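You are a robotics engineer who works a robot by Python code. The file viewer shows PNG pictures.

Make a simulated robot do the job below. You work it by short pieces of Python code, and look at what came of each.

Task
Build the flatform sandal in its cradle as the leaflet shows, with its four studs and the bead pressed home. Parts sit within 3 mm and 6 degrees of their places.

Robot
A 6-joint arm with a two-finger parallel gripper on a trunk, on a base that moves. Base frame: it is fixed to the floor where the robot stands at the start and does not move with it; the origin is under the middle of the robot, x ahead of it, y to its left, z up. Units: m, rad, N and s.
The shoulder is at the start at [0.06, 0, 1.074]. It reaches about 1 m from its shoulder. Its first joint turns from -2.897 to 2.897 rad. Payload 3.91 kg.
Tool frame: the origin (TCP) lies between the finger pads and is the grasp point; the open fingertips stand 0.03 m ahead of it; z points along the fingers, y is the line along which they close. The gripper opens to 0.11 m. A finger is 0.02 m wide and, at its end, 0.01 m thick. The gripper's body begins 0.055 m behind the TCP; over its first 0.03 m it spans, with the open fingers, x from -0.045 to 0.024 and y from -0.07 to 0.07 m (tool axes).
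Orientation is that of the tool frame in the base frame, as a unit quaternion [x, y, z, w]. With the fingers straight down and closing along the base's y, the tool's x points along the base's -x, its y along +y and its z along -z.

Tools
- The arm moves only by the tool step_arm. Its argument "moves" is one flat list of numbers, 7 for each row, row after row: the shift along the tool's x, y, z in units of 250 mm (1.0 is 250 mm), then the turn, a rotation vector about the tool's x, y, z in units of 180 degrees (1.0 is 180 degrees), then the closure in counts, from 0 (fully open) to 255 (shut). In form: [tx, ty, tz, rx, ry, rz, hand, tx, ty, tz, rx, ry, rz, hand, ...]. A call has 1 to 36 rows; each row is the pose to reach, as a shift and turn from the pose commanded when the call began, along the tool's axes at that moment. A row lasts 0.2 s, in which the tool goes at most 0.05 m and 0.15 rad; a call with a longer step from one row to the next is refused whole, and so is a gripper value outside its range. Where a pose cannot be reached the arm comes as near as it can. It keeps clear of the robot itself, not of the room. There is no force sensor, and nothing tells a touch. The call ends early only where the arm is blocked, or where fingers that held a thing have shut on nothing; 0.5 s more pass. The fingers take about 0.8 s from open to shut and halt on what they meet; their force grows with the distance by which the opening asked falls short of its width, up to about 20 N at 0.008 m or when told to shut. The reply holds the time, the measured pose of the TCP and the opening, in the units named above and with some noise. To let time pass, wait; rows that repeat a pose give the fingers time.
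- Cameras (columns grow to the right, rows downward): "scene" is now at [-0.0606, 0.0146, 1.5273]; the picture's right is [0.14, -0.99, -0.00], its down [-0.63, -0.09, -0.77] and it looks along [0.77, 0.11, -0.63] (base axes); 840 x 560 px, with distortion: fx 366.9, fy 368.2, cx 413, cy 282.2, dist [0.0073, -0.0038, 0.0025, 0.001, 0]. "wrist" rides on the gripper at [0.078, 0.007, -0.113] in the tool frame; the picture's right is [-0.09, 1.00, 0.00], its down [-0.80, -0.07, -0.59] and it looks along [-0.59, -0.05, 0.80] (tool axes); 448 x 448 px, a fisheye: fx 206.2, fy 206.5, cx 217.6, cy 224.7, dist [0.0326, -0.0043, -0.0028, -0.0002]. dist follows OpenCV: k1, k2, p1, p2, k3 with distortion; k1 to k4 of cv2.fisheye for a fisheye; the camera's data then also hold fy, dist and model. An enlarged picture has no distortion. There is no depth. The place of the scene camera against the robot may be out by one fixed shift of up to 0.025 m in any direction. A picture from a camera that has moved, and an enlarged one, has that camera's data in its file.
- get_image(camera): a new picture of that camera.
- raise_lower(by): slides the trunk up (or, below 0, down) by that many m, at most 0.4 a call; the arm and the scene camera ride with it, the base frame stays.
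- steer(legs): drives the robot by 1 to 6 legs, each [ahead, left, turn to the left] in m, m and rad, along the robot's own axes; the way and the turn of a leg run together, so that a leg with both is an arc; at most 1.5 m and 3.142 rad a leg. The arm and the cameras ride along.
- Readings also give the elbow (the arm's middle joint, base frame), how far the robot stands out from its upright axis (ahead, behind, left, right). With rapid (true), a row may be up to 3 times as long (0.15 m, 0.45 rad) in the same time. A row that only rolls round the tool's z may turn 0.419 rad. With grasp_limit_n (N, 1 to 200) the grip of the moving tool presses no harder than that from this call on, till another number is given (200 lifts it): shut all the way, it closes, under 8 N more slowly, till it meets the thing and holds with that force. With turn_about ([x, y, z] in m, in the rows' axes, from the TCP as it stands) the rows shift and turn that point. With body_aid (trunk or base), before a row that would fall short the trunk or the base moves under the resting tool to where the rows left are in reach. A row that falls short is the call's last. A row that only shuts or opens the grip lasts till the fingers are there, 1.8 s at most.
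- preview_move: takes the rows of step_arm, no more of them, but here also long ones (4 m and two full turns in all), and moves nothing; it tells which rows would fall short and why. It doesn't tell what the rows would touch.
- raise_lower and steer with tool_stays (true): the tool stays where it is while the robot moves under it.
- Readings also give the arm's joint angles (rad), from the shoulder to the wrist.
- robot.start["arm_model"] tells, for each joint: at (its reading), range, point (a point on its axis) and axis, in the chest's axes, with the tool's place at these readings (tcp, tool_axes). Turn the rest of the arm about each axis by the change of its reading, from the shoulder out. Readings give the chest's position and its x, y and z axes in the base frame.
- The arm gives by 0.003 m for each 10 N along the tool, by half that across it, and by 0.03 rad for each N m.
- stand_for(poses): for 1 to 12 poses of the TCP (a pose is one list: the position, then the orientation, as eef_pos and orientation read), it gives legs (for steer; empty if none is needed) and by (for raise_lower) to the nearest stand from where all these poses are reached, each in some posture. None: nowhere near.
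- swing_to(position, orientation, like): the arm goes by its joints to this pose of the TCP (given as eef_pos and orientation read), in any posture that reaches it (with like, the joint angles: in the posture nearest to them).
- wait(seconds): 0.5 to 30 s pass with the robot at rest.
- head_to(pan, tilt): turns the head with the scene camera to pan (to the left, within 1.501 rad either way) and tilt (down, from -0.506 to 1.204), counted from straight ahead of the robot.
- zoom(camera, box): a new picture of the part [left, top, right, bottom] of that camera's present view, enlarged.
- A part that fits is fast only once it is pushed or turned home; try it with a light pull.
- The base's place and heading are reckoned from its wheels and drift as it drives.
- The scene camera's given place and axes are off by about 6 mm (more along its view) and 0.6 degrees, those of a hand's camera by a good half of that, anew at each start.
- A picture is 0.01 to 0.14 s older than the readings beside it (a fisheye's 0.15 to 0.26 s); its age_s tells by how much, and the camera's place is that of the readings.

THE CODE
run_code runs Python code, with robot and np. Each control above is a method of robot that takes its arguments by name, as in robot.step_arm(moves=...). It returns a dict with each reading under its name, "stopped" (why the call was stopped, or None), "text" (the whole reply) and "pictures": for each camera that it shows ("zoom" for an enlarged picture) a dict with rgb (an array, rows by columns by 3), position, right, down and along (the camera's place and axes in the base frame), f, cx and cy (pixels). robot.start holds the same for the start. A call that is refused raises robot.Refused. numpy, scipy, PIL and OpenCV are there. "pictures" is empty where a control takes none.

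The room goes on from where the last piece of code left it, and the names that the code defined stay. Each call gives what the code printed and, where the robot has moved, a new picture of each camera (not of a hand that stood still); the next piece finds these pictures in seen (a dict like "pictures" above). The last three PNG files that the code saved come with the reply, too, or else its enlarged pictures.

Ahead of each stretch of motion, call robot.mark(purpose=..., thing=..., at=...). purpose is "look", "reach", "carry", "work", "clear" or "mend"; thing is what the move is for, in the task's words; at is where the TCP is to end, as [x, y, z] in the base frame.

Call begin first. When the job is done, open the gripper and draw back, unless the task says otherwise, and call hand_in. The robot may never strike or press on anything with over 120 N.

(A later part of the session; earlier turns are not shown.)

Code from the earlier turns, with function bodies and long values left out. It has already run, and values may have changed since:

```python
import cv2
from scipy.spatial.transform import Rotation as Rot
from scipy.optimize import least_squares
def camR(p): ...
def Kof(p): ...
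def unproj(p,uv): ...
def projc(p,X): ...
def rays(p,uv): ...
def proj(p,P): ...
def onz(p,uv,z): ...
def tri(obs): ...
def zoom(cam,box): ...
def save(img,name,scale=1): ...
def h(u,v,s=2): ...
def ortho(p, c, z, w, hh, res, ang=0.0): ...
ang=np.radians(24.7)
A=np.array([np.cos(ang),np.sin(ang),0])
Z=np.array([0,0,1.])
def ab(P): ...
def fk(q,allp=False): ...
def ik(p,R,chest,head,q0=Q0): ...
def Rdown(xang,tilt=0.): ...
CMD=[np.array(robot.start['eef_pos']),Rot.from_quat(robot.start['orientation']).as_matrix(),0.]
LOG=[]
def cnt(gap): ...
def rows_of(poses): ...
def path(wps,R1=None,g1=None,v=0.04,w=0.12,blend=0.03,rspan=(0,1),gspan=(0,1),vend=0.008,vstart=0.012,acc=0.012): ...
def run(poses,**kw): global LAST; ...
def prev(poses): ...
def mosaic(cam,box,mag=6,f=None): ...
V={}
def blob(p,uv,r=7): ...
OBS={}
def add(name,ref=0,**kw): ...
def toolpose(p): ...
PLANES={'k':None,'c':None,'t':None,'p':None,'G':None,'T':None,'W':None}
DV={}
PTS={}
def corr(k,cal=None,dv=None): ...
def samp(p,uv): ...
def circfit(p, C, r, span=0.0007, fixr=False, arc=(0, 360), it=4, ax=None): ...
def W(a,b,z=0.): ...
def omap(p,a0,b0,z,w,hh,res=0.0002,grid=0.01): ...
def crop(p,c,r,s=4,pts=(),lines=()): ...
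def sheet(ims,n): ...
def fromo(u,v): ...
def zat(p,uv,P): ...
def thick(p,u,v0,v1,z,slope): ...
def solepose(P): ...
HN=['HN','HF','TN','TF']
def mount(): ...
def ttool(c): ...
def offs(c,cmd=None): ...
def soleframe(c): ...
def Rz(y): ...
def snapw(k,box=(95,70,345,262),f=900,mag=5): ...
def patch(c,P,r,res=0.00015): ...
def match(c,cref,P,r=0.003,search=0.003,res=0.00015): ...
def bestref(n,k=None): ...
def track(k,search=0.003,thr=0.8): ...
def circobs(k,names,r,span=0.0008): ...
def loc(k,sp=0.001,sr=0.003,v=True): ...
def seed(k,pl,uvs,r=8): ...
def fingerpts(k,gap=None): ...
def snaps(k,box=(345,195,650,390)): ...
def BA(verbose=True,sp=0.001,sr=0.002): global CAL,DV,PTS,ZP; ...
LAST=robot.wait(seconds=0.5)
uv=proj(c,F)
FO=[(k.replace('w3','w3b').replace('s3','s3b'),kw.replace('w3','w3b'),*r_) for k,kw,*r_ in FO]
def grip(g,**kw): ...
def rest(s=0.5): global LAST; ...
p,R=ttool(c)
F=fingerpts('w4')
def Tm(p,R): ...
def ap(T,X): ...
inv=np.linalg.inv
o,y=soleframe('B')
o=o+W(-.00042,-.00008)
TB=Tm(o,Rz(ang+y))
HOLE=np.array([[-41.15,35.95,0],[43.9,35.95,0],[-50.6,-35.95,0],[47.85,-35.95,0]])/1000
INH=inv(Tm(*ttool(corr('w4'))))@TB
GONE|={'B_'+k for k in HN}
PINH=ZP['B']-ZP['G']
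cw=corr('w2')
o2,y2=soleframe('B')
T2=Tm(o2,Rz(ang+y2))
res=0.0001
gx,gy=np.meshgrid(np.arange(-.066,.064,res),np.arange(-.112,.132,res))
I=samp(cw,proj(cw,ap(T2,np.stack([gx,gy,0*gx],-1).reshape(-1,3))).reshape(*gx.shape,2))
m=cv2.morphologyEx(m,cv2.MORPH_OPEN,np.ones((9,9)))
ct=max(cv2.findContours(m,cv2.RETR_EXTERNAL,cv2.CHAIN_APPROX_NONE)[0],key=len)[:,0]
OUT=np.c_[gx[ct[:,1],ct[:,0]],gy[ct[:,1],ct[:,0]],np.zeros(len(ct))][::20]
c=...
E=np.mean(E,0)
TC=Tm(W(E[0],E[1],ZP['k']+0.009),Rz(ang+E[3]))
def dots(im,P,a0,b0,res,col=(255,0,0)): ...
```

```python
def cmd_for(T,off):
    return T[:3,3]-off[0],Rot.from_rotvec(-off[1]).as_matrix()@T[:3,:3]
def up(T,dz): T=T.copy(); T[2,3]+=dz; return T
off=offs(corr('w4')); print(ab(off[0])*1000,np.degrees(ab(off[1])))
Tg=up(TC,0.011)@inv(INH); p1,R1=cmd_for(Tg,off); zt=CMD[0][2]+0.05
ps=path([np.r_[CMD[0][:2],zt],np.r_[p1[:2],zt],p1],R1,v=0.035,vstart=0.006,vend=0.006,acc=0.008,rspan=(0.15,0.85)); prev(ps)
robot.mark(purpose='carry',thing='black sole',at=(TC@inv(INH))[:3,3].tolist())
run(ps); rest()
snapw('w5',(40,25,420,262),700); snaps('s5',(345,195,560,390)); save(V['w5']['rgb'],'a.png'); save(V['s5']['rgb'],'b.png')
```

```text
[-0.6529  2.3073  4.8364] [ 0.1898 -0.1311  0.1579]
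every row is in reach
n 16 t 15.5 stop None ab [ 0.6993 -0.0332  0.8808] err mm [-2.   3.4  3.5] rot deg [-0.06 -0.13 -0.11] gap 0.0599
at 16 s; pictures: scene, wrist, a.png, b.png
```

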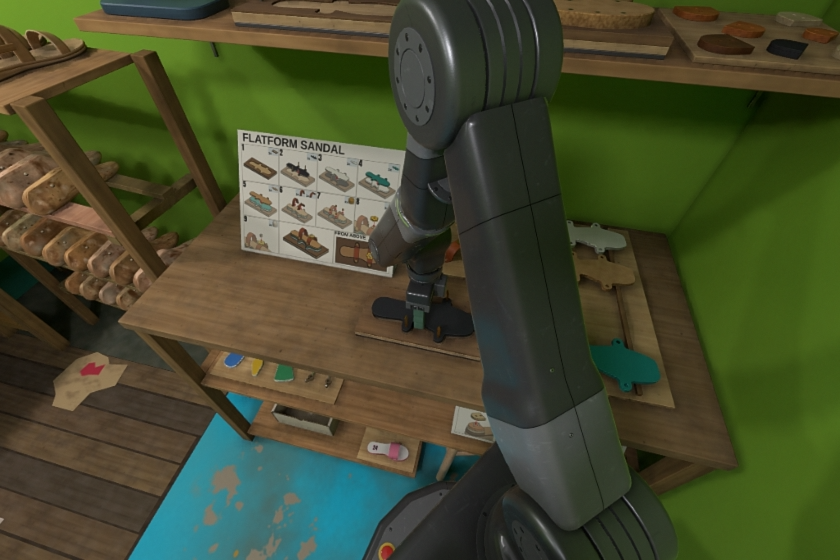

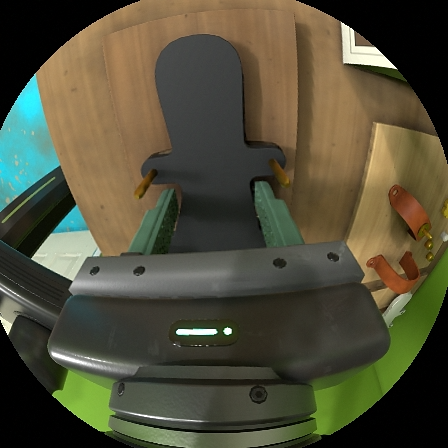

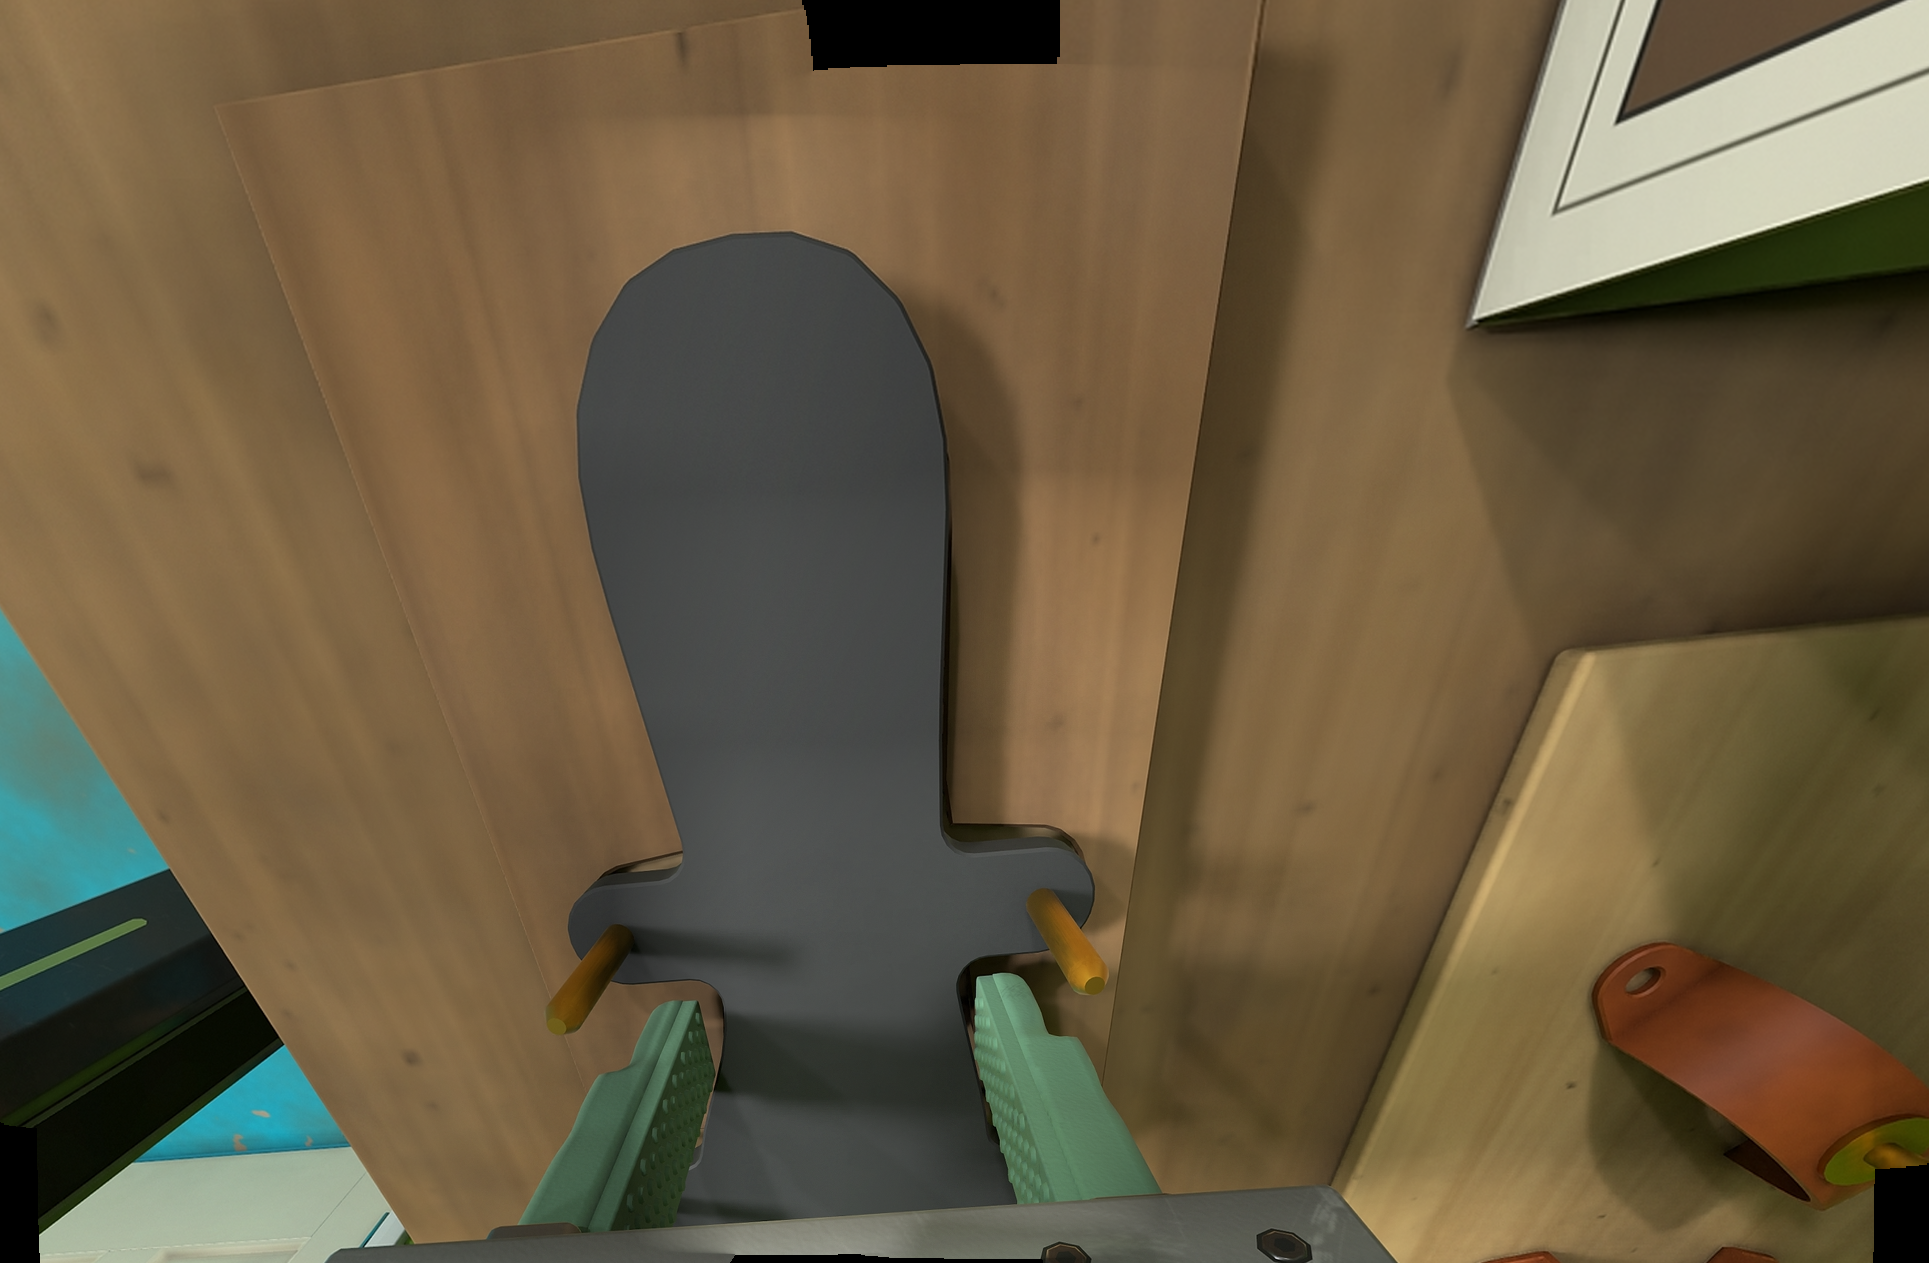

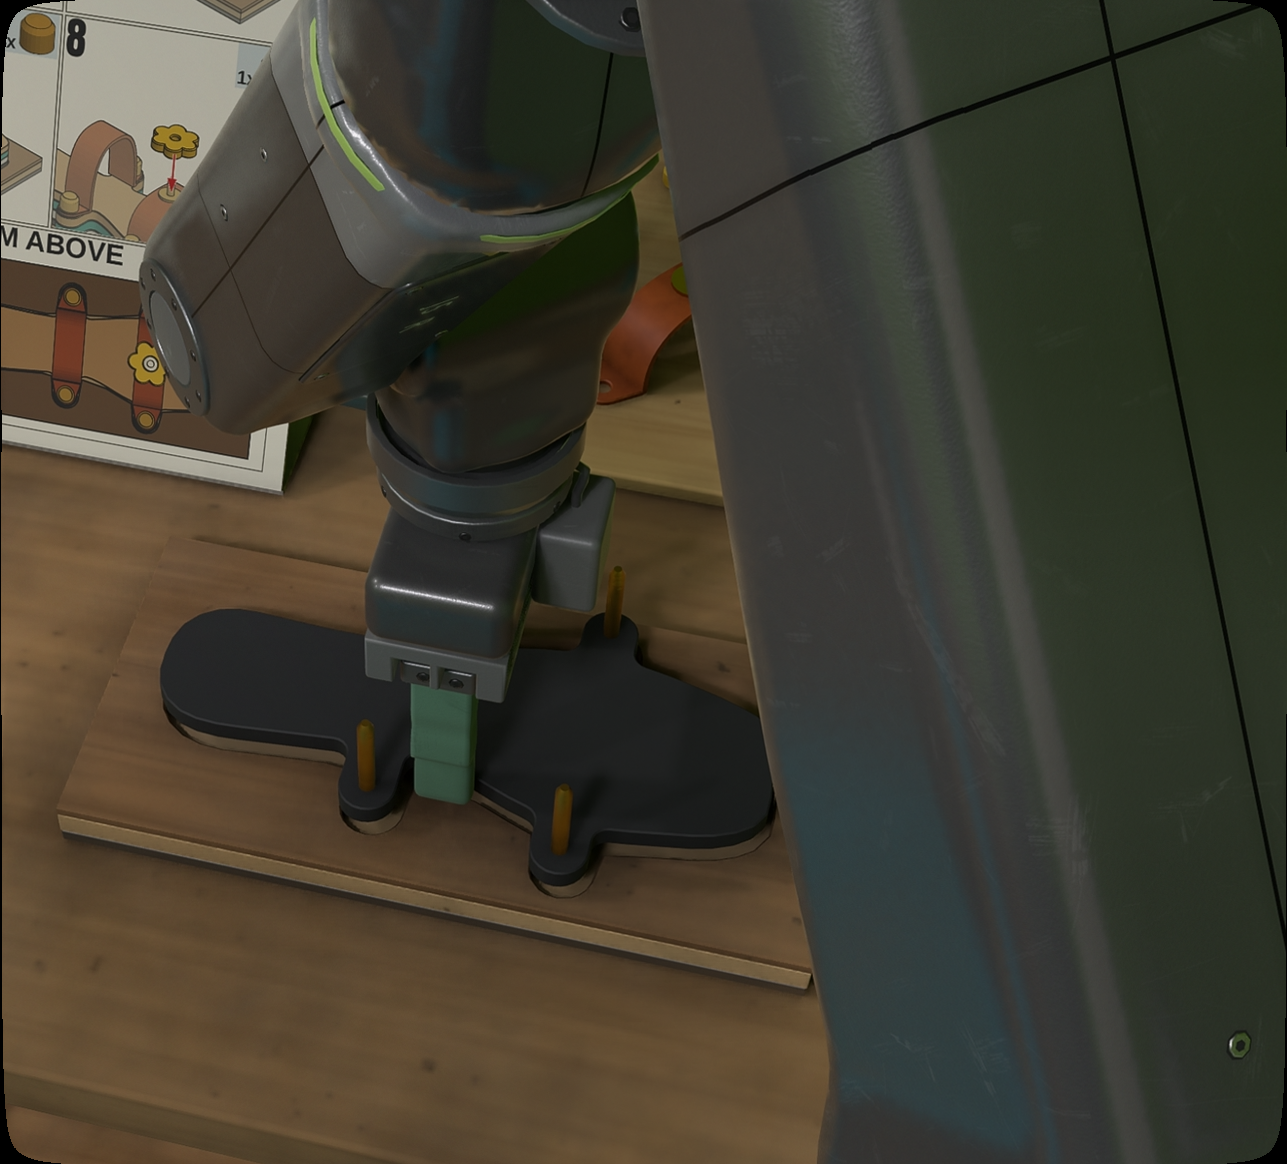

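```python
PLANES['q']=None; ZP['q']=ZP['p']
seed('w5','c',[(683,47),(990,291)],16); seed('w5','c',[(1077,402),(1096,539),(1056,723)],9)
seed('w5','t',[(45,322),(152,473),(1450,75)],20); seed('w5','t',[(1304,808),(1438,776),(394,747),(164,817),(433,1106),(291,966),(239,935),(1247,452)],9)
seed('w5','q',[(1572,1084),(1874,714),(1657,862),(1487,1217)],8)
seed('s2','t',[(37,965),(92,964),(55,633),(240,1094),(293,1108),(455,1080)],9); seed('s2','c',[(785,852)],7); seed('s2','q',[(902,459),(575,265),(589,261)],7)
for k in('s2','s3b','w1','s0','s5','w5'): track(k,0.0025,0.72)
OBS['cr5']={'w5':np.array([953.,823]),'w1':np.array([1044.5,421.5])}; OBS.pop('cr5')
BA()
def fitT(T0,obs,sp=0.003,sr=0.03):
    def f(x):
        T=T0@Tm(x[:3],Rot.from_rotvec(x[3:]).as_matrix()); return np.r_[np.concatenate([(proj(c,ap(T,X))[0]-uv)/0.6 for c,X,uv in obs]),x[:3]/sp,x[3:]/sr]
    s=least_squares(f,np.zeros(6),x_scale=1e-3,loss='soft_l1',f_scale=2); print('fit px',np.round(0.6*s.fun[:-6],1)); return T0@Tm(s.x[:3],Rot.from_rotvec(s.x[3:]).as_matrix())
def dT(T,T0): return np.round(ab(T[:3,3]-T0[:3,3])*1000,2),np.round(np.degrees(ab(Rot.from_matrix(T[:3,:3]@T0[:3,:3].T).as_rotvec())),2)
cw,cs=corr('w5'),corr('s5'); Tn=Tm(*ttool(cw))@INH; print(dT(Tn,TC)); TIP=HOLE+PINH*Z; P=ap(Tn,TIP)
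save(sheet([crop(c,proj(c,P[i])[0],25,6,[P[i]]) for c,i in [(cw,0),(cw,1),(cs,0),(cs,2),(cs,3)]],5),'a.png')
```

```text
s2 tracked ['p_38', 'p_39', 'p_40', 'c_51', 'c_52', 'c_53', 'c_54', 't_56', 't_58', 't_59', 't_60', 't_61', 't_62', 't_63', 't_64', 'q_66', 'q_67', 'q_68'] [-0.4 -0.4  0. ]
s3b tracked ['p_43', 'c_51', 'c_52', 'c_53', 'c_54', 't_56', 't_58', 't_59', 't_60', 't_61', 't_62', 't_63', 't_64', 'q_66', 'q_67', 'q_68', 'q_69', 't_70', 't_71', 't_72', 't_73', 't_74', 't_75', 'c_76', 'q_77', 'q_78', 'q_79'] [-0.2 -0.4  0. ]
w1 tracked ['t2', 'p4', 'c_51', 'c_53', 'c_54', 't_56', 't_58', 't_60', 't_61', 't_62', 't_63', 't_64', 't_71', 't_73', 't_74', 't_75', 'q_77'] [-0.3 -0.2  0. ]
s0 tracked ['k7', 'c3', 't2', 'p1', 'p4', 'p_38', 'p_39', 'p_40', 'p_41', 'p_42', 't_47', 't_48', 't_49', 'c_51', 'c_52', 'c_53', 'c_54', 't_58', 't_59', 't_60', 't_62', 'q_66', 'q_67', 'q_68', 'q_69', 't_72', 't_75', 'c_76', 'q_77', 'q_78', 'q_79'] [ 0.1 -0.1  0. ]
s5 tracked ['c1', 't1', 'c_52', 'c_53', 'c_54', 't_56', 't_60', 't_61', 't_62', 't_63', 't_64', 'q_66', 't_70', 't_71', 't_72', 't_73', 't_74', 't_75'] [-0.2  0.2  0. ]
w5 tracked ['t1', 't_71', 't_74', 't_75'] [0.4 0.3 0. ]
cal [ 1.7  0.3  2.1  1.5 -2.   1.2  0.8 -0.2 -0. ] sd [0.2 0.3 0.6 1.2 1.2 0.9 0.2 0.1 0.3]
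planes {'k': 0.83634, 'c': 0.8412, 't': 0.82022, 'p': 0.82929, 'G': 0.84704, 'T': 0.84691, 'W': 0.84676, 'B': 0.88463, 'q': 0.8291}
s0 54 rms 0.37 [-0.3  0.2 -0.1 -0.5 -0.3  0.3] [('cr3', array([-1.4, -1.4]))]
s1 10 rms 0.30 [ 0.1 -0.  -0.  -0.1 -0.1  0.5] []
s2 71 rms 0.30 [ 0.2 -0.2  0.1  0.1  0.3 -0.2] []
s3b 51 rms 0.15 [ 0.  -0.1  0.   0.1  0.2 -0.4] []
s5 18 rms 0.18 [-0.1  0.1 -0.   0.   0.1 -0.6] []
w1 32 rms 0.33 [ 0.6 -0.4 -1.5 -1.2  2.2  0.7] []
w1b 3 rms 1.44 [ 0.6 -0.4 -1.5 -1.2  2.2  0.7] [('fl', array([-3.4,  0.3]))]
w2 32 rms 0.21 [-0.2 -0.4  0.9 -0.  -0.6  0.8] []
w3b 14 rms 0.14 [-0.3  0.2  0.3  1.6 -0.5  0. ] []
w4 11 rms 0.08 [ 0.7  0.6  0.4 -0.1 -0.5 -0.1] []
w5 24 rms 0.19 [-0.4 -0.3 -0.3 -1.1  0.5 -0.8] []
zw 8 rms 0.15 [-0.5  0.2  0.2  1.5  0.1  0. ] []
fingers [[-0.1, -0.7], [0.3, 0.4], [0.2, 0.5], [-0.7, -0.9], [0.0, 0.2], [-0.4, -0.0], [-0.1, 0.8], [0.5, -1.4], [-0.1, 0.8], [0.1, -1.0], [-0.2, -0.7], [1.1, 0.3], [-0.0, -0.3], [0.3, 0.1]]
(array([-1.5 ,  1.36, 10.98]), array([-0.19, -0.02, -0.16]))
at 16 s; pictures: a.png
```

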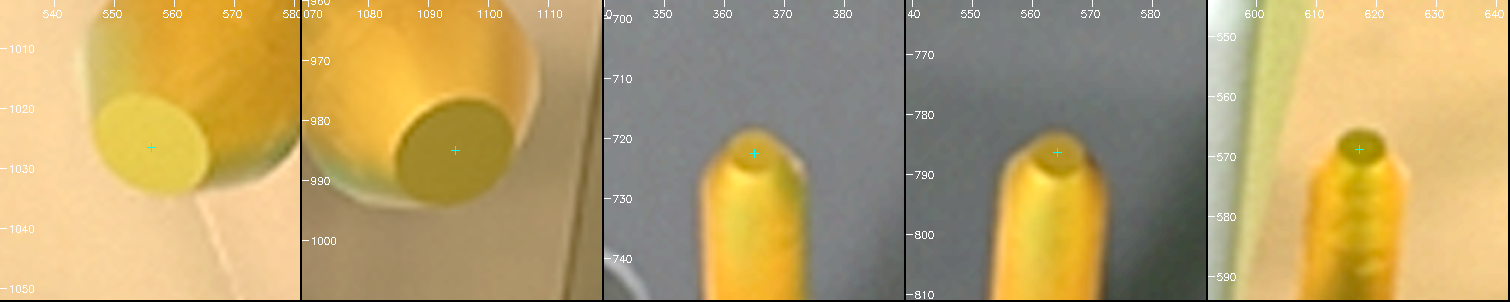

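```python
def cradle():
    E=[]
    for k in ('s2','w1','s3b'):
        c=corr(k); f=[circfit(c,W(a_,b_,z_),0.0113,0.001,arc=arc) for a_,b_,z_,arc in [(.658,-.0067,ZP['c']-.001,(135,275)),(.743,-.008,ZP['k'],(-35,85)),(.648,-.079,ZP['c']-.001,(135,275)),(.7465,-.080,ZP['k'],(-35,85))]]
        oc,yc=solepose([C+s_*(r_-0.0113)*A for (C,r_,e),s_ in zip(f,(-1,1,-1,1))]); E.append(np.r_[oc,yc])
    E=np.mean(E,0); print(E[:2],np.degrees(E[3])); return Tm(W(E[0],E[1],ZP['k']+0.009),Rz(ang+E[3]))
TC=cradle(); off=offs(cw); print(ab(off[0])*1000,np.degrees(ab(off[1])))
p1,R1=cmd_for(up(TC,0.0004)@inv(INH),off)
robot.mark(purpose='carry',thing='black sole',at=(TC@inv(INH))[:3,3].tolist())
run(path([p1+0.007*Z,p1],R1,v=0.003,vstart=0.003,vend=0.0015,blend=0.002,rspan=(0,0.35))); rest()
def look(k,box=(40,25,420,262),sbox=(345,195,520,390),f=700):
    snapw('w'+k,box,f); track('w'+k,0.003,0.75); loc('w'+k)
    if sbox: snaps('s'+k,sbox); track('s'+k,0.003,0.75); loc('s'+k)
    return corr('w'+k),(corr('s'+k) if sbox else None)
cw,cs=look('6'); Tn=Tm(*ttool(cw))@INH; print(dT(Tn,TC)); P=ap(Tn,TIP); off=offs(cw); print(ab(off[0])*1000,np.degrees(ab(off[1])))
save(sheet([crop(c,proj(c,P[i])[0],25,6,[P[i]]) for c,i in [(cw,0),(cw,1),(cs,0),(cs,2),(cs,3)]],5),'a.png'); save(crop(cs,(470,750),(350,200),2.4),'b.png')
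```

```text
[ 0.6987 -0.0433] -0.7979249950579834
[-2.1417  3.7436  4.7899] [ 0.0023 -0.1541  0.    ]
n 4 t 17.3 stop None ab [ 0.6998 -0.0354  0.8713] err mm [-2.8  2.4  4.7] rot deg [-0.22 -0.22 -0.15] gap 0.0599
w6 tracked ['t1', 'c_51', 'c_52', 'c_53', 'c_54', 't_56', 't_58', 't_59', 't_60', 't_61', 't_62', 't_63', 't_64', 't_65', 'q_66', 'q_68', 'q_69', 't_71', 't_74', 't_75'] [1.5 0.3 0. ]
loc w6 20 [-1.1 -0.5  0.6 -1.4  0.6 -0.8] rms 0.47
s6 tracked ['c1', 't1', 'c_51', 'c_52', 'c_53', 'c_54', 't_56', 't_60', 't_61', 't_62', 't_63', 't_64', 'q_66', 't_70', 't_71', 't_72', 't_73', 't_74', 't_75'] [-0.   0.1  0. ]
loc s6 19 [-0.  -0.2 -0.1  0.3  0.  -0.3] rms 0.66
(array([-0.26,  0.23,  0.68]), array([-0.2 , -0.1 , -0.11]))
[-2.4261  4.0553  5.0447] [-0.1957 -0.2576 -0.1076]
at 18 s; pictures: scene, wrist, a.png, b.png
```

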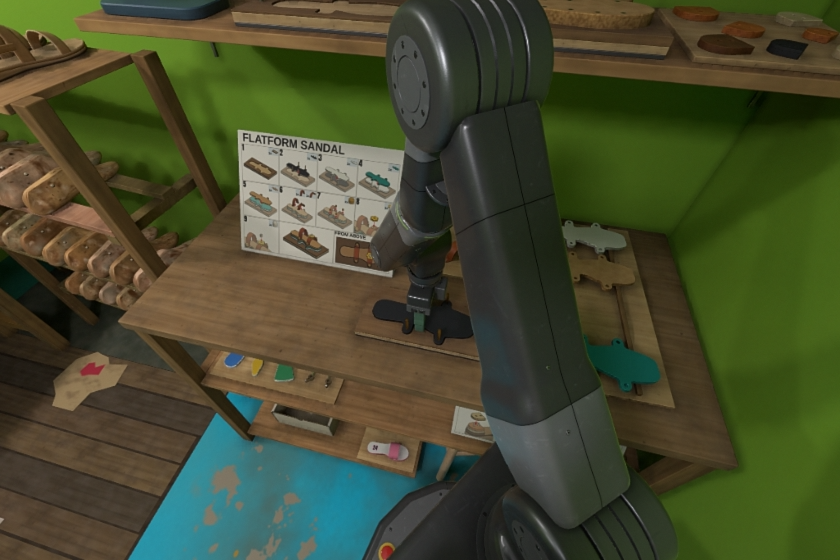

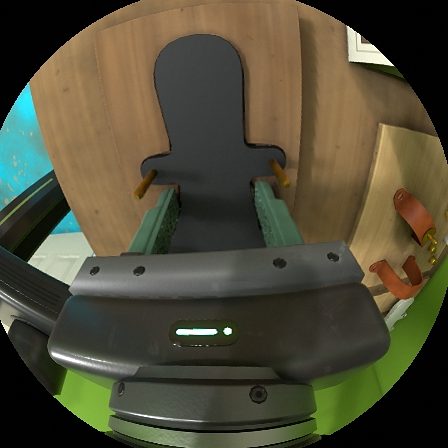

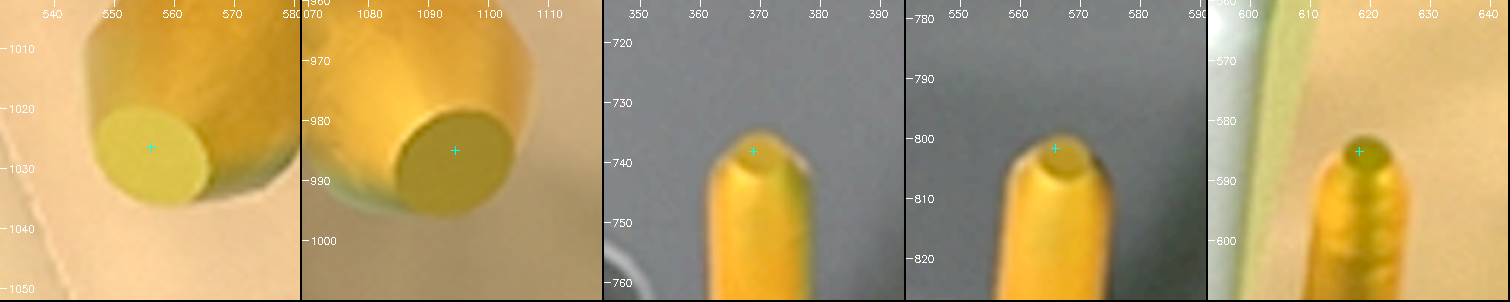

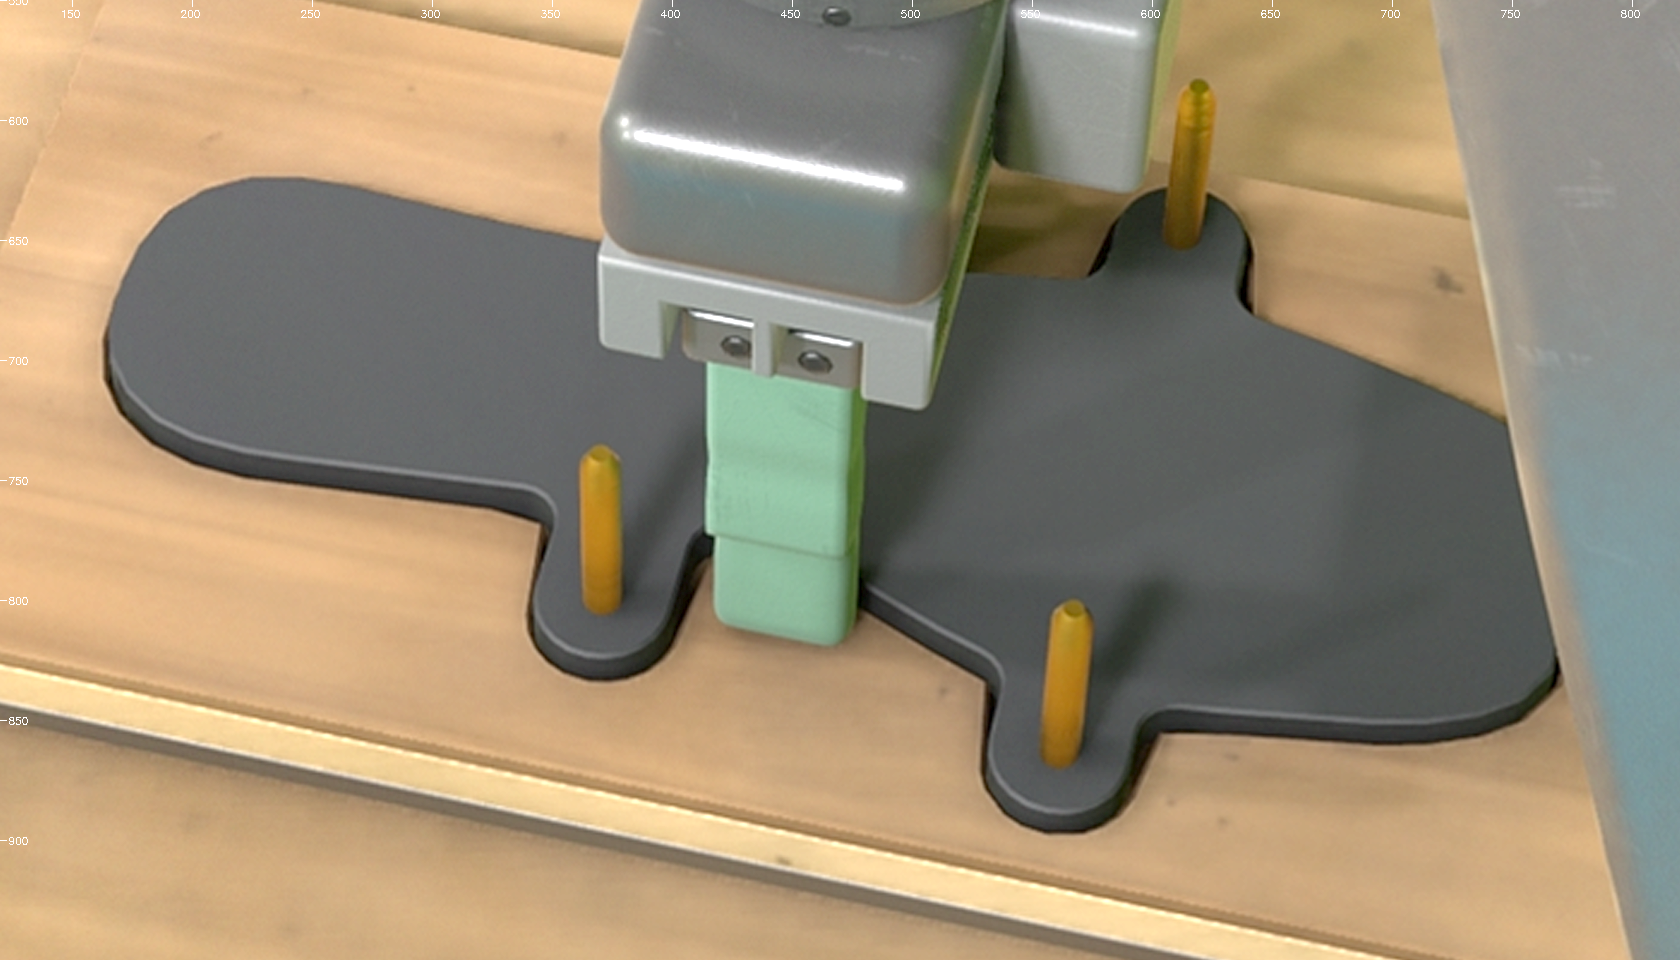

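```python
def resid(k):
    c=corr(k); print(k,{n:np.round(ab(onz(c,OBS[n][k],PTS[n][2])[0]-PTS[n])[:2]*1000,1).tolist() for n in OBS if k in OBS[n]})
resid('w6'); resid('s6')
robot.mark(purpose='clear',thing='black sole',at=(CMD[0]+0.07*Z).tolist())
grip(cnt(0.078)); rest()
cw,cs=look('7'); resid('w7'); resid('s7')
def tipobs(T,views):
    P=ap(T,TIP); return [(c,TIP[i],proj(c,circfit(c,P[i],0.0015,0.0007,fixr=True)[0])[0]) for c,i in views]
vs=[(cw,0),(cw,1),(cs,0),(cs,2),(cs,3)]; ob=tipobs(TC,vs); TS=fitT(TC,ob,sr=0.004); print(dT(TS,TC))
save(sheet([crop(c,uv,25,6,[uv]) for c,X,uv in ob],5),'a.png')
```

```text
w6 {'t1': [-0.2, 0.0], 'c_51': [0.0, -0.1], 'c_52': [-0.0, -0.0], 'c_53': [0.0, 0.0], 'c_54': [-0.1, 0.0], 't_56': [-0.0, 0.0], 't_58': [0.1, -0.1], 't_59': [-0.0, 0.0], 't_60': [0.2, -0.1], 't_61': [-0.0, 0.1], 't_62': [-0.1, -0.0], 't_63': [-0.0, 0.1], 't_64': [0.3, 0.1], 't_65': [0.0, -0.0], 'q_66': [0.0, -0.0], 'q_68': [-0.0, 0.1], 'q_69': [0.2, 0.4], 't_71': [-0.0, 0.0], 't_74': [0.2, 0.0], 't_75': [-0.1, -0.0]}
s6 {'c1': [-0.0, 0.0], 't1': [0.0, -0.0], 'c_51': [0.1, -0.1], 'c_52': [0.0, 0.1], 'c_53': [0.0, 0.0], 'c_54': [-0.1, 0.0], 't_56': [-0.2, 0.0], 't_60': [-0.2, -0.1], 't_61': [0.0, -0.1], 't_62': [-0.0, -0.1], 't_63': [0.1, -0.1], 't_64': [0.1, -0.0], 'q_66': [0.1, -0.1], 't_70': [-0.1, -0.1], 't_71': [-0.2, 0.0], 't_72': [-0.0, -0.0], 't_73': [0.2, 1.4], 't_74': [0.0, -0.0], 't_75': [-0.0, -0.1]}
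n 1 t 18.8 stop None ab [ 0.701  -0.0356  0.8699] err mm [-1.7  2.2  3.3] rot deg [-0.19 -0.38 -0.15] gap 0.0783
w7 tracked ['t1', 'c_51', 'c_52', 'c_53', 'c_54', 't_56', 't_58', 't_59', 't_60', 't_61', 't_62', 't_63', 't_64', 't_65', 'q_66', 'q_68', 't_71', 't_73', 't_74', 't_75'] [1.8 0.4 0. ]
loc w7 20 [-1.2 -0.6  0.6 -1.8 -0.  -1. ] rms 0.90
s7 tracked ['c1', 't1', 'c_51', 'c_52', 'c_53', 'c_54', 't_56', 't_60', 't_61', 't_62', 't_63', 't_64', 'q_66', 't_70', 't_71', 't_72', 't_73', 't_74', 't_75'] [0.  0.1 0. ]
loc s7 19 [-0.  -0.2 -0.1  0.3  0.  -0.3] rms 0.23
w7 {'t1': [-0.2, -0.0], 'c_51': [0.0, -0.1], 'c_52': [-0.0, -0.0], 'c_53': [0.0, 0.0], 'c_54': [-0.1, -0.0], 't_56': [-0.1, -0.0], 't_58': [0.0, -0.0], 't_59': [-0.1, 0.1], 't_60': [0.1, -0.1], 't_61': [0.1, 0.0], 't_62': [-0.1, -0.1], 't_63': [0.1, 0.0], 't_64': [0.3, 0.0], 't_65': [0.0, 0.0], 'q_66': [0.1, 0.0], 'q_68': [-0.1, 0.1], 't_71': [-0.1, -0.0], 't_73': [-0.0, 1.0], 't_74': [0.3, -0.0], 't_75': [-0.1, -0.1]}
s7 {'c1': [-0.1, -0.0], 't1': [0.0, -0.0], 'c_51': [0.1, -0.1], 'c_52': [0.1, -0.0], 'c_53': [0.1, 0.0], 'c_54': [-0.1, 0.0], 't_56': [-0.2, 0.0], 't_60': [-0.1, -0.0], 't_61': [-0.0, -0.1], 't_62': [0.1, -0.0], 't_63': [0.1, 0.0], 't_64': [0.1, 0.0], 'q_66': [0.0, -0.0], 't_70': [-0.1, -0.0], 't_71': [-0.2, 0.0], 't_72': [-0.1, -0.0], 't_73': [0.2, 0.3], 't_74': [0.1, 0.0], 't_75': [0.0, -0.0]}
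fit px [ 0.3  0.1 -0.1  0.3 -0.2  0.1 -0.3 -0.2 -0.4  0. ]
(array([-0.62, -0.33, -0.34]), array([0.01, 0.07, 0.2 ]))
at 19 s; pictures: scene, wrist, a.png
```

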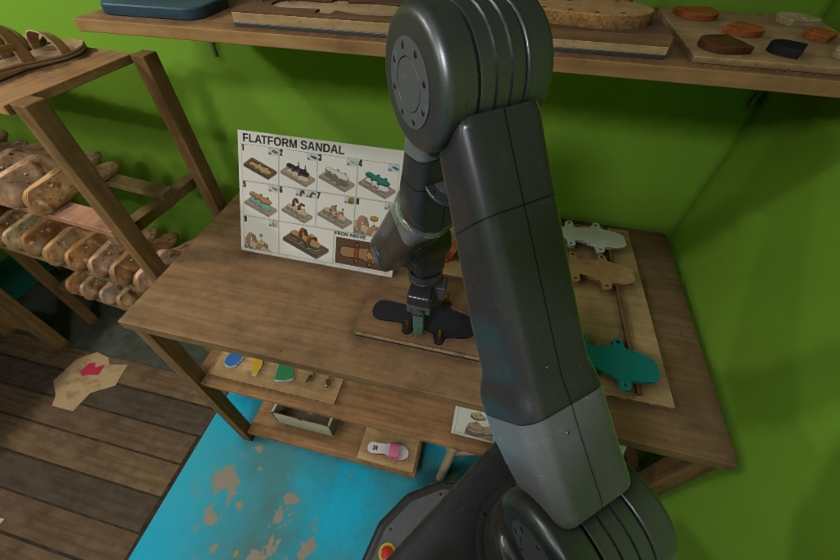

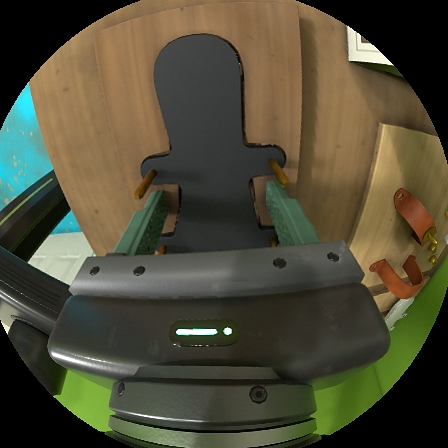

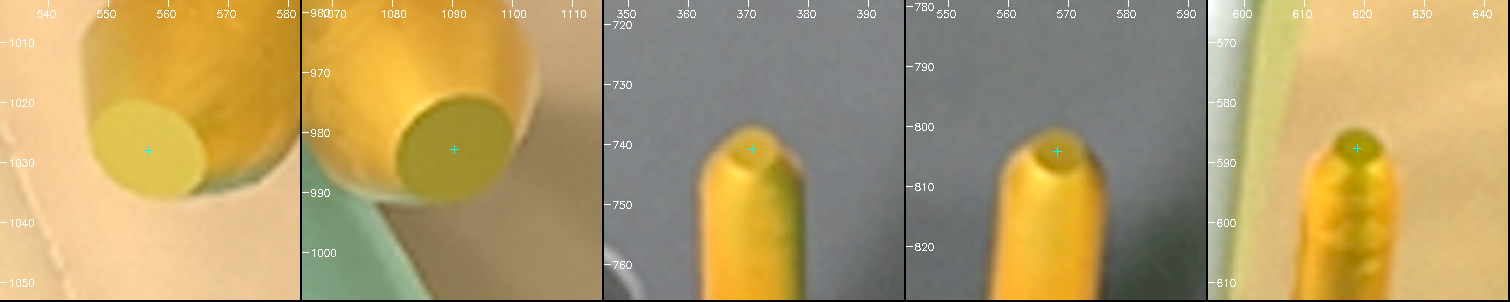

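```python
del OBS['t_73'],PTS['t_73']; BA(False)
cw,cs=corr('w7'),corr('s7'); vs=[(cw,0),(cw,1),(cs,0),(cs,2),(cs,3)]; TS=fitT(TC,tipobs(TS,vs),sr=0.004); print(dT(TS,TC))
print('wall',ab(onz(corr('w2'),[(1310,1160),(1450,950),(1750,510)],ZP['t'])))
def solegrasp(c,depth=0.0065):
    o,y=soleframe(c); T=Tm(o,Rz(ang+y)); G=ap(T,[0.001,0.009,0.03-depth]); return T,Tm(G,Rdown(ang+y+np.pi/2))
TW,GW=solegrasp('W'); offS=offs(corr('w4')); p1,R1=cmd_for(GW,offS); zt=0.95
ps=path([np.r_[CMD[0][:2],zt],np.r_[p1[:2],zt-0.02],p1],R1,rspan=(0.15,0.85),vend=0.006); prev(ps); print(len(ps),ab(p1))
print(ik(GW[:3,3],GW[:3,:3],np.array(LAST['chest position']),-0.181))
```

```text
cal [ 1.9  0.2  2.   1.3 -2.7  1.5  0.8 -0.2 -0. ] sd [0.2 0.2 0.6 1.  1.1 0.9 0.2 0.1 0.3]
planes {'k': 0.83621, 'c': 0.84107, 't': 0.82008, 'p': 0.82916, 'G': 0.84692, 'T': 0.84677, 'W': 0.84661, 'B': 0.8845, 'q': 0.82879}
fit px [ 0.2  0.  -0.1  0.3 -0.1  0.1 -0.3 -0.2 -0.4  0.1]
(array([-0.01, -0.2 , -0.46]), array([0.02, 0.06, 0.16]))
wall [[ 1.1557 -0.6321  0.8201]
 [ 1.1555 -0.5053  0.8201]
 [ 1.1574 -0.352   0.8201]]
every row is in reach
18 [ 1.0641 -0.3959  0.8655]
(array([-0.5365,  1.3746,  0.    ,  0.4269,  0.0008,  1.3404,  1.4753]), np.float64(5.820411840452346e-11))
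at 19 s; pictures: scene, wrist
```

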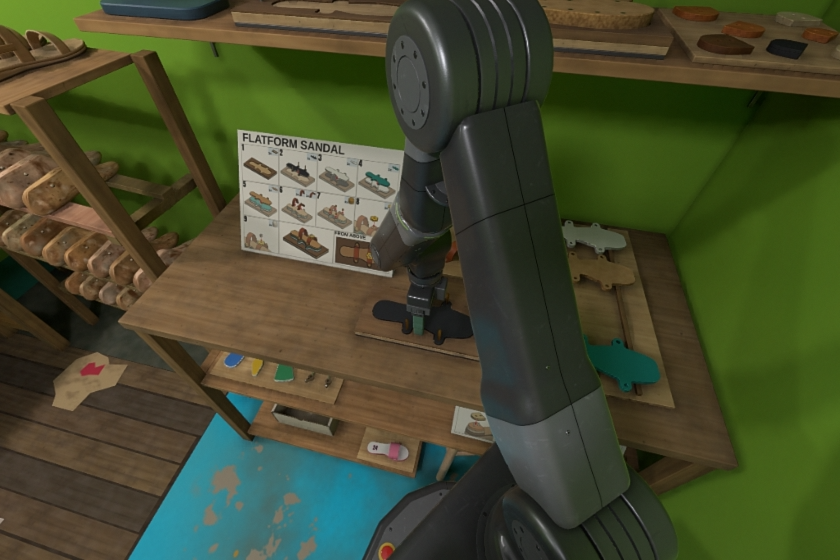

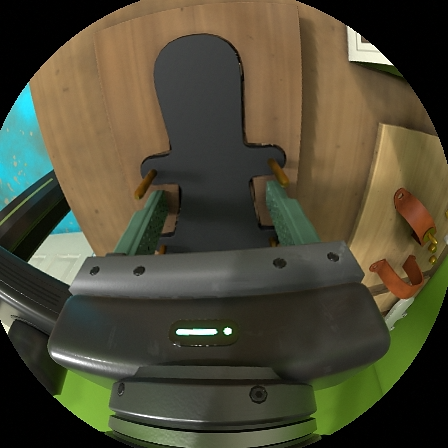

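```python
robot.mark(purpose='reach',thing='white sole',at=GW[:3,3].tolist())
run(ps); rest()
cw,cs=look('8',sbox=(345,195,650,390)); circobs('w8',['W_HN','W_HF'],0.0037,0.001); loc('w8'); cw=corr('w8')
Tt=Tm(*ttool(cw)); print(dT(Tt,GW)); save(V['w8']['rgb'],'a.png',0.6); save(V['s8']['rgb'],'b.png',0.6)
```

```text
n 18 t 23.2 stop None ab [ 1.065  -0.3957  0.8703] err mm [0.8 0.2 4.8] rot deg [ 0.09 -0.07 -0.08] gap 0.0779
w8 tracked ['p_42', 'p_44', 'p_46'] [-1.1  0.1  0. ]
loc w8 3 [ 1.   0.6  0.3 -0.1 -0.8  0.5] rms 0.12
s8 tracked ['c1', 'c2', 'c3', 't1', 't2', 'p1', 'p2', 'p4', 'p_38', 'p_39', 'p_40', 'p_41', 'p_42', 'p_43', 't_47', 't_48', 't_49', 'c_51', 'c_52', 'c_53', 'c_54', 't_56', 't_58', 't_59', 't_60', 't_61', 't_62', 't_63', 't_64', 'q_66', 'q_67', 'q_68', 't_70', 't_71', 't_72', 't_74', 't_75', 'c_76', 'q_77', 'q_78', 'q_79'] [0.  0.1 0. ]
loc s8 41 [ 0.1 -0.2 -0.   0.2  0.1 -0.2] rms 0.16
W_HN [-0.11 -0.33  0.  ] 3.94 0.05
W_HF [ 0.05 -0.17  0.  ] 3.81 0.06
loc w8 5 [ 1.   0.9 -0.  -1.2 -0.3  0.9] rms 0.31
(array([ 0.75, -1.09,  0.69]), array([-0.16, -0.14, -0.25]))
at 24 s; pictures: scene, wrist, a.png, b.png
```

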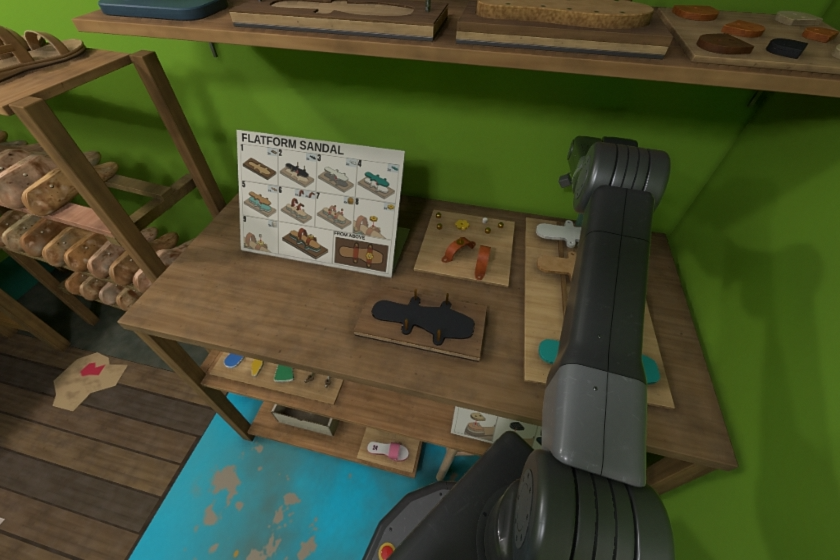

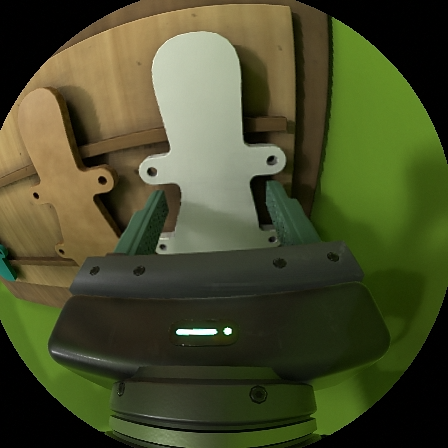

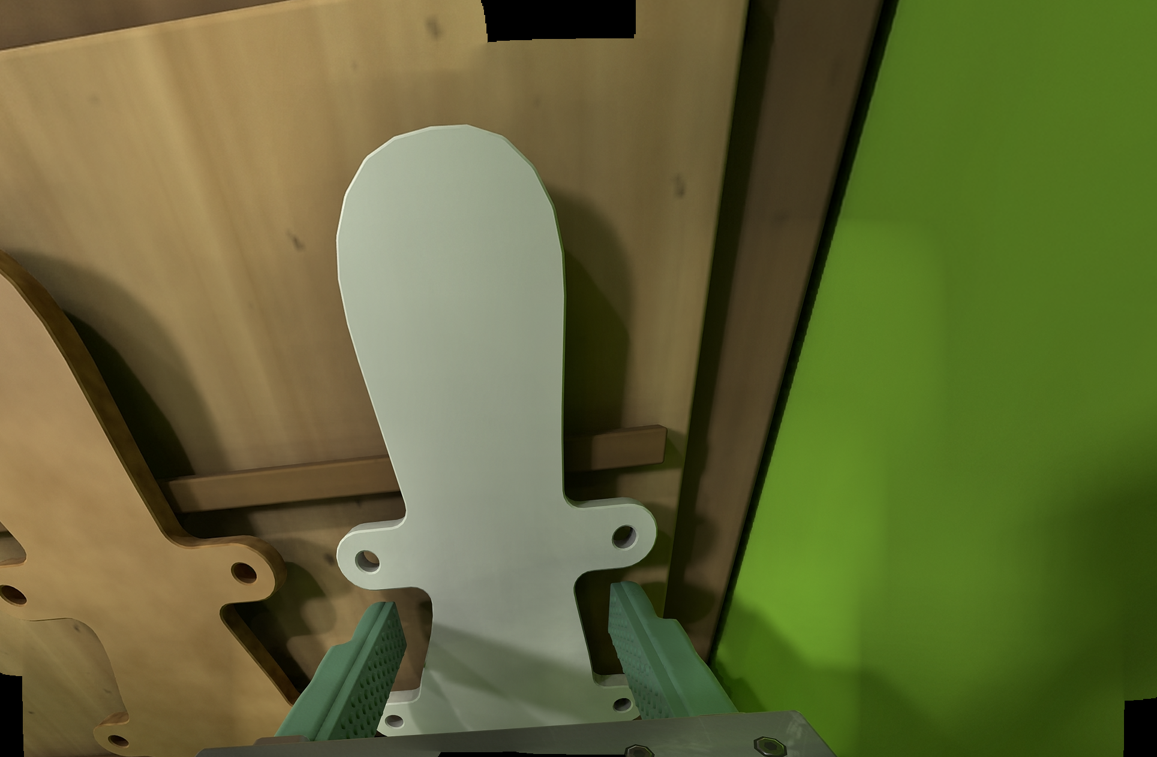

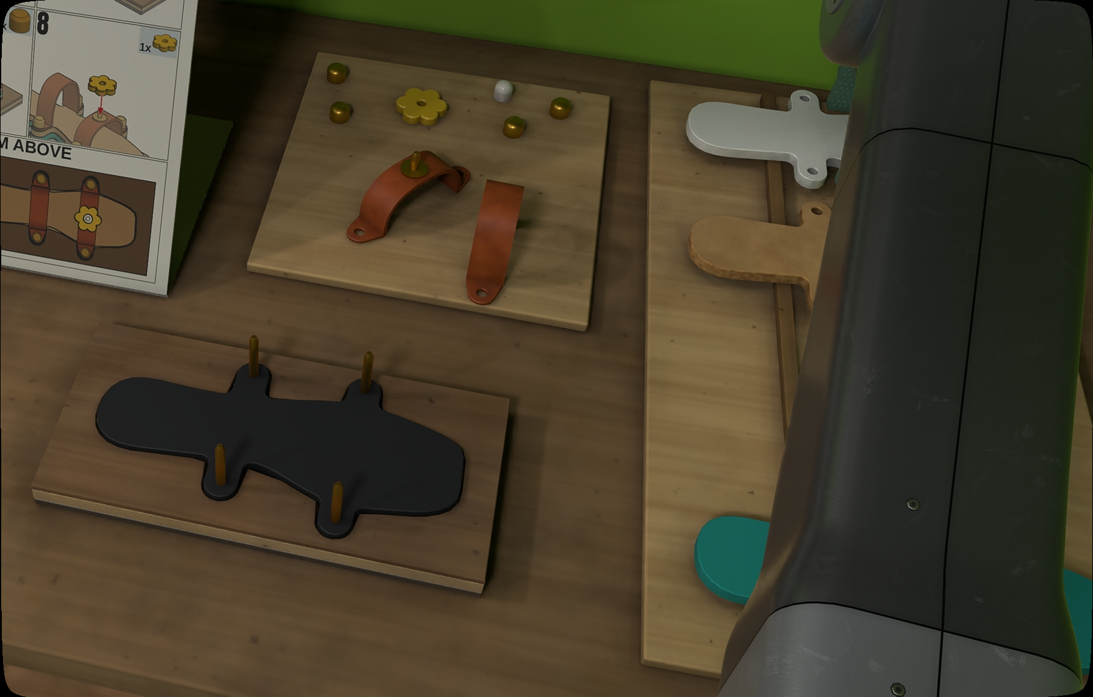

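```python
print('before',ab(PTS['sB'])); Pn=onz(corr('s8'),(803,488),PTS['sB'][2])[0]; print('now',ab(Pn),np.linalg.norm(Pn-PTS['sB']))
for k in('w5','w7'): print(k,proj(corr(k),[PTS['sB'],Pn]), proj(corr(dict(LOG[-1][1].get('x',{}),**{**robot.start['pictures']['wrist'],**{q:V[k][q] for q in('position','right','down','along','cam')}})),[PTS['sB'],Pn]))
print('top',tri([(corr('s2'),(905,245)),(corr('s0'),(563,208))]))
print(np.round([ab(p[0]) for p in ps],3))
save(sheet([crop(V[k],(800,330),(220,220),1) for k in('s2','s3b','s8')],3),'a.png')
```

```text
before [ 0.9089 -0.1649  0.8325]
now [ 0.8585 -0.1436  0.8325] 0.05468265538632694
w5 [[1488.7849 1285.529 ]
 [1356.0633 1252.7572]] [[371.4608 263.2407]
 [347.7981 257.409 ]]
w7 [[1509.8317 1306.2979]
 [1372.9398 1273.4257]] [[374.2969 268.4395]
 [350.4515 263.123 ]]
top (array([0.9436, 0.248 , 0.8827]), [0.0001, 0.0001])
[[ 0.703 -0.038  0.885]
 [ 0.703 -0.038  0.915]
 [ 0.715 -0.05   0.947]
 [ 0.743 -0.077  0.948]
 [ 0.771 -0.105  0.946]
 [ 0.799 -0.134  0.945]
 [ 0.828 -0.162  0.943]
 [ 0.856 -0.19   0.942]
 [ 0.884 -0.218  0.94 ]
 [ 0.912 -0.246  0.938]
 [ 0.941 -0.274  0.937]
 [ 0.969 -0.302  0.935]
 [ 0.997 -0.33   0.934]
 [ 1.026 -0.358  0.932]
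 [ 1.054 -0.385  0.928]
 [ 1.064 -0.396  0.899]
 [ 1.064 -0.396  0.876]
 [ 1.064 -0.396  0.866]]
at 24 s; pictures: a.png
```

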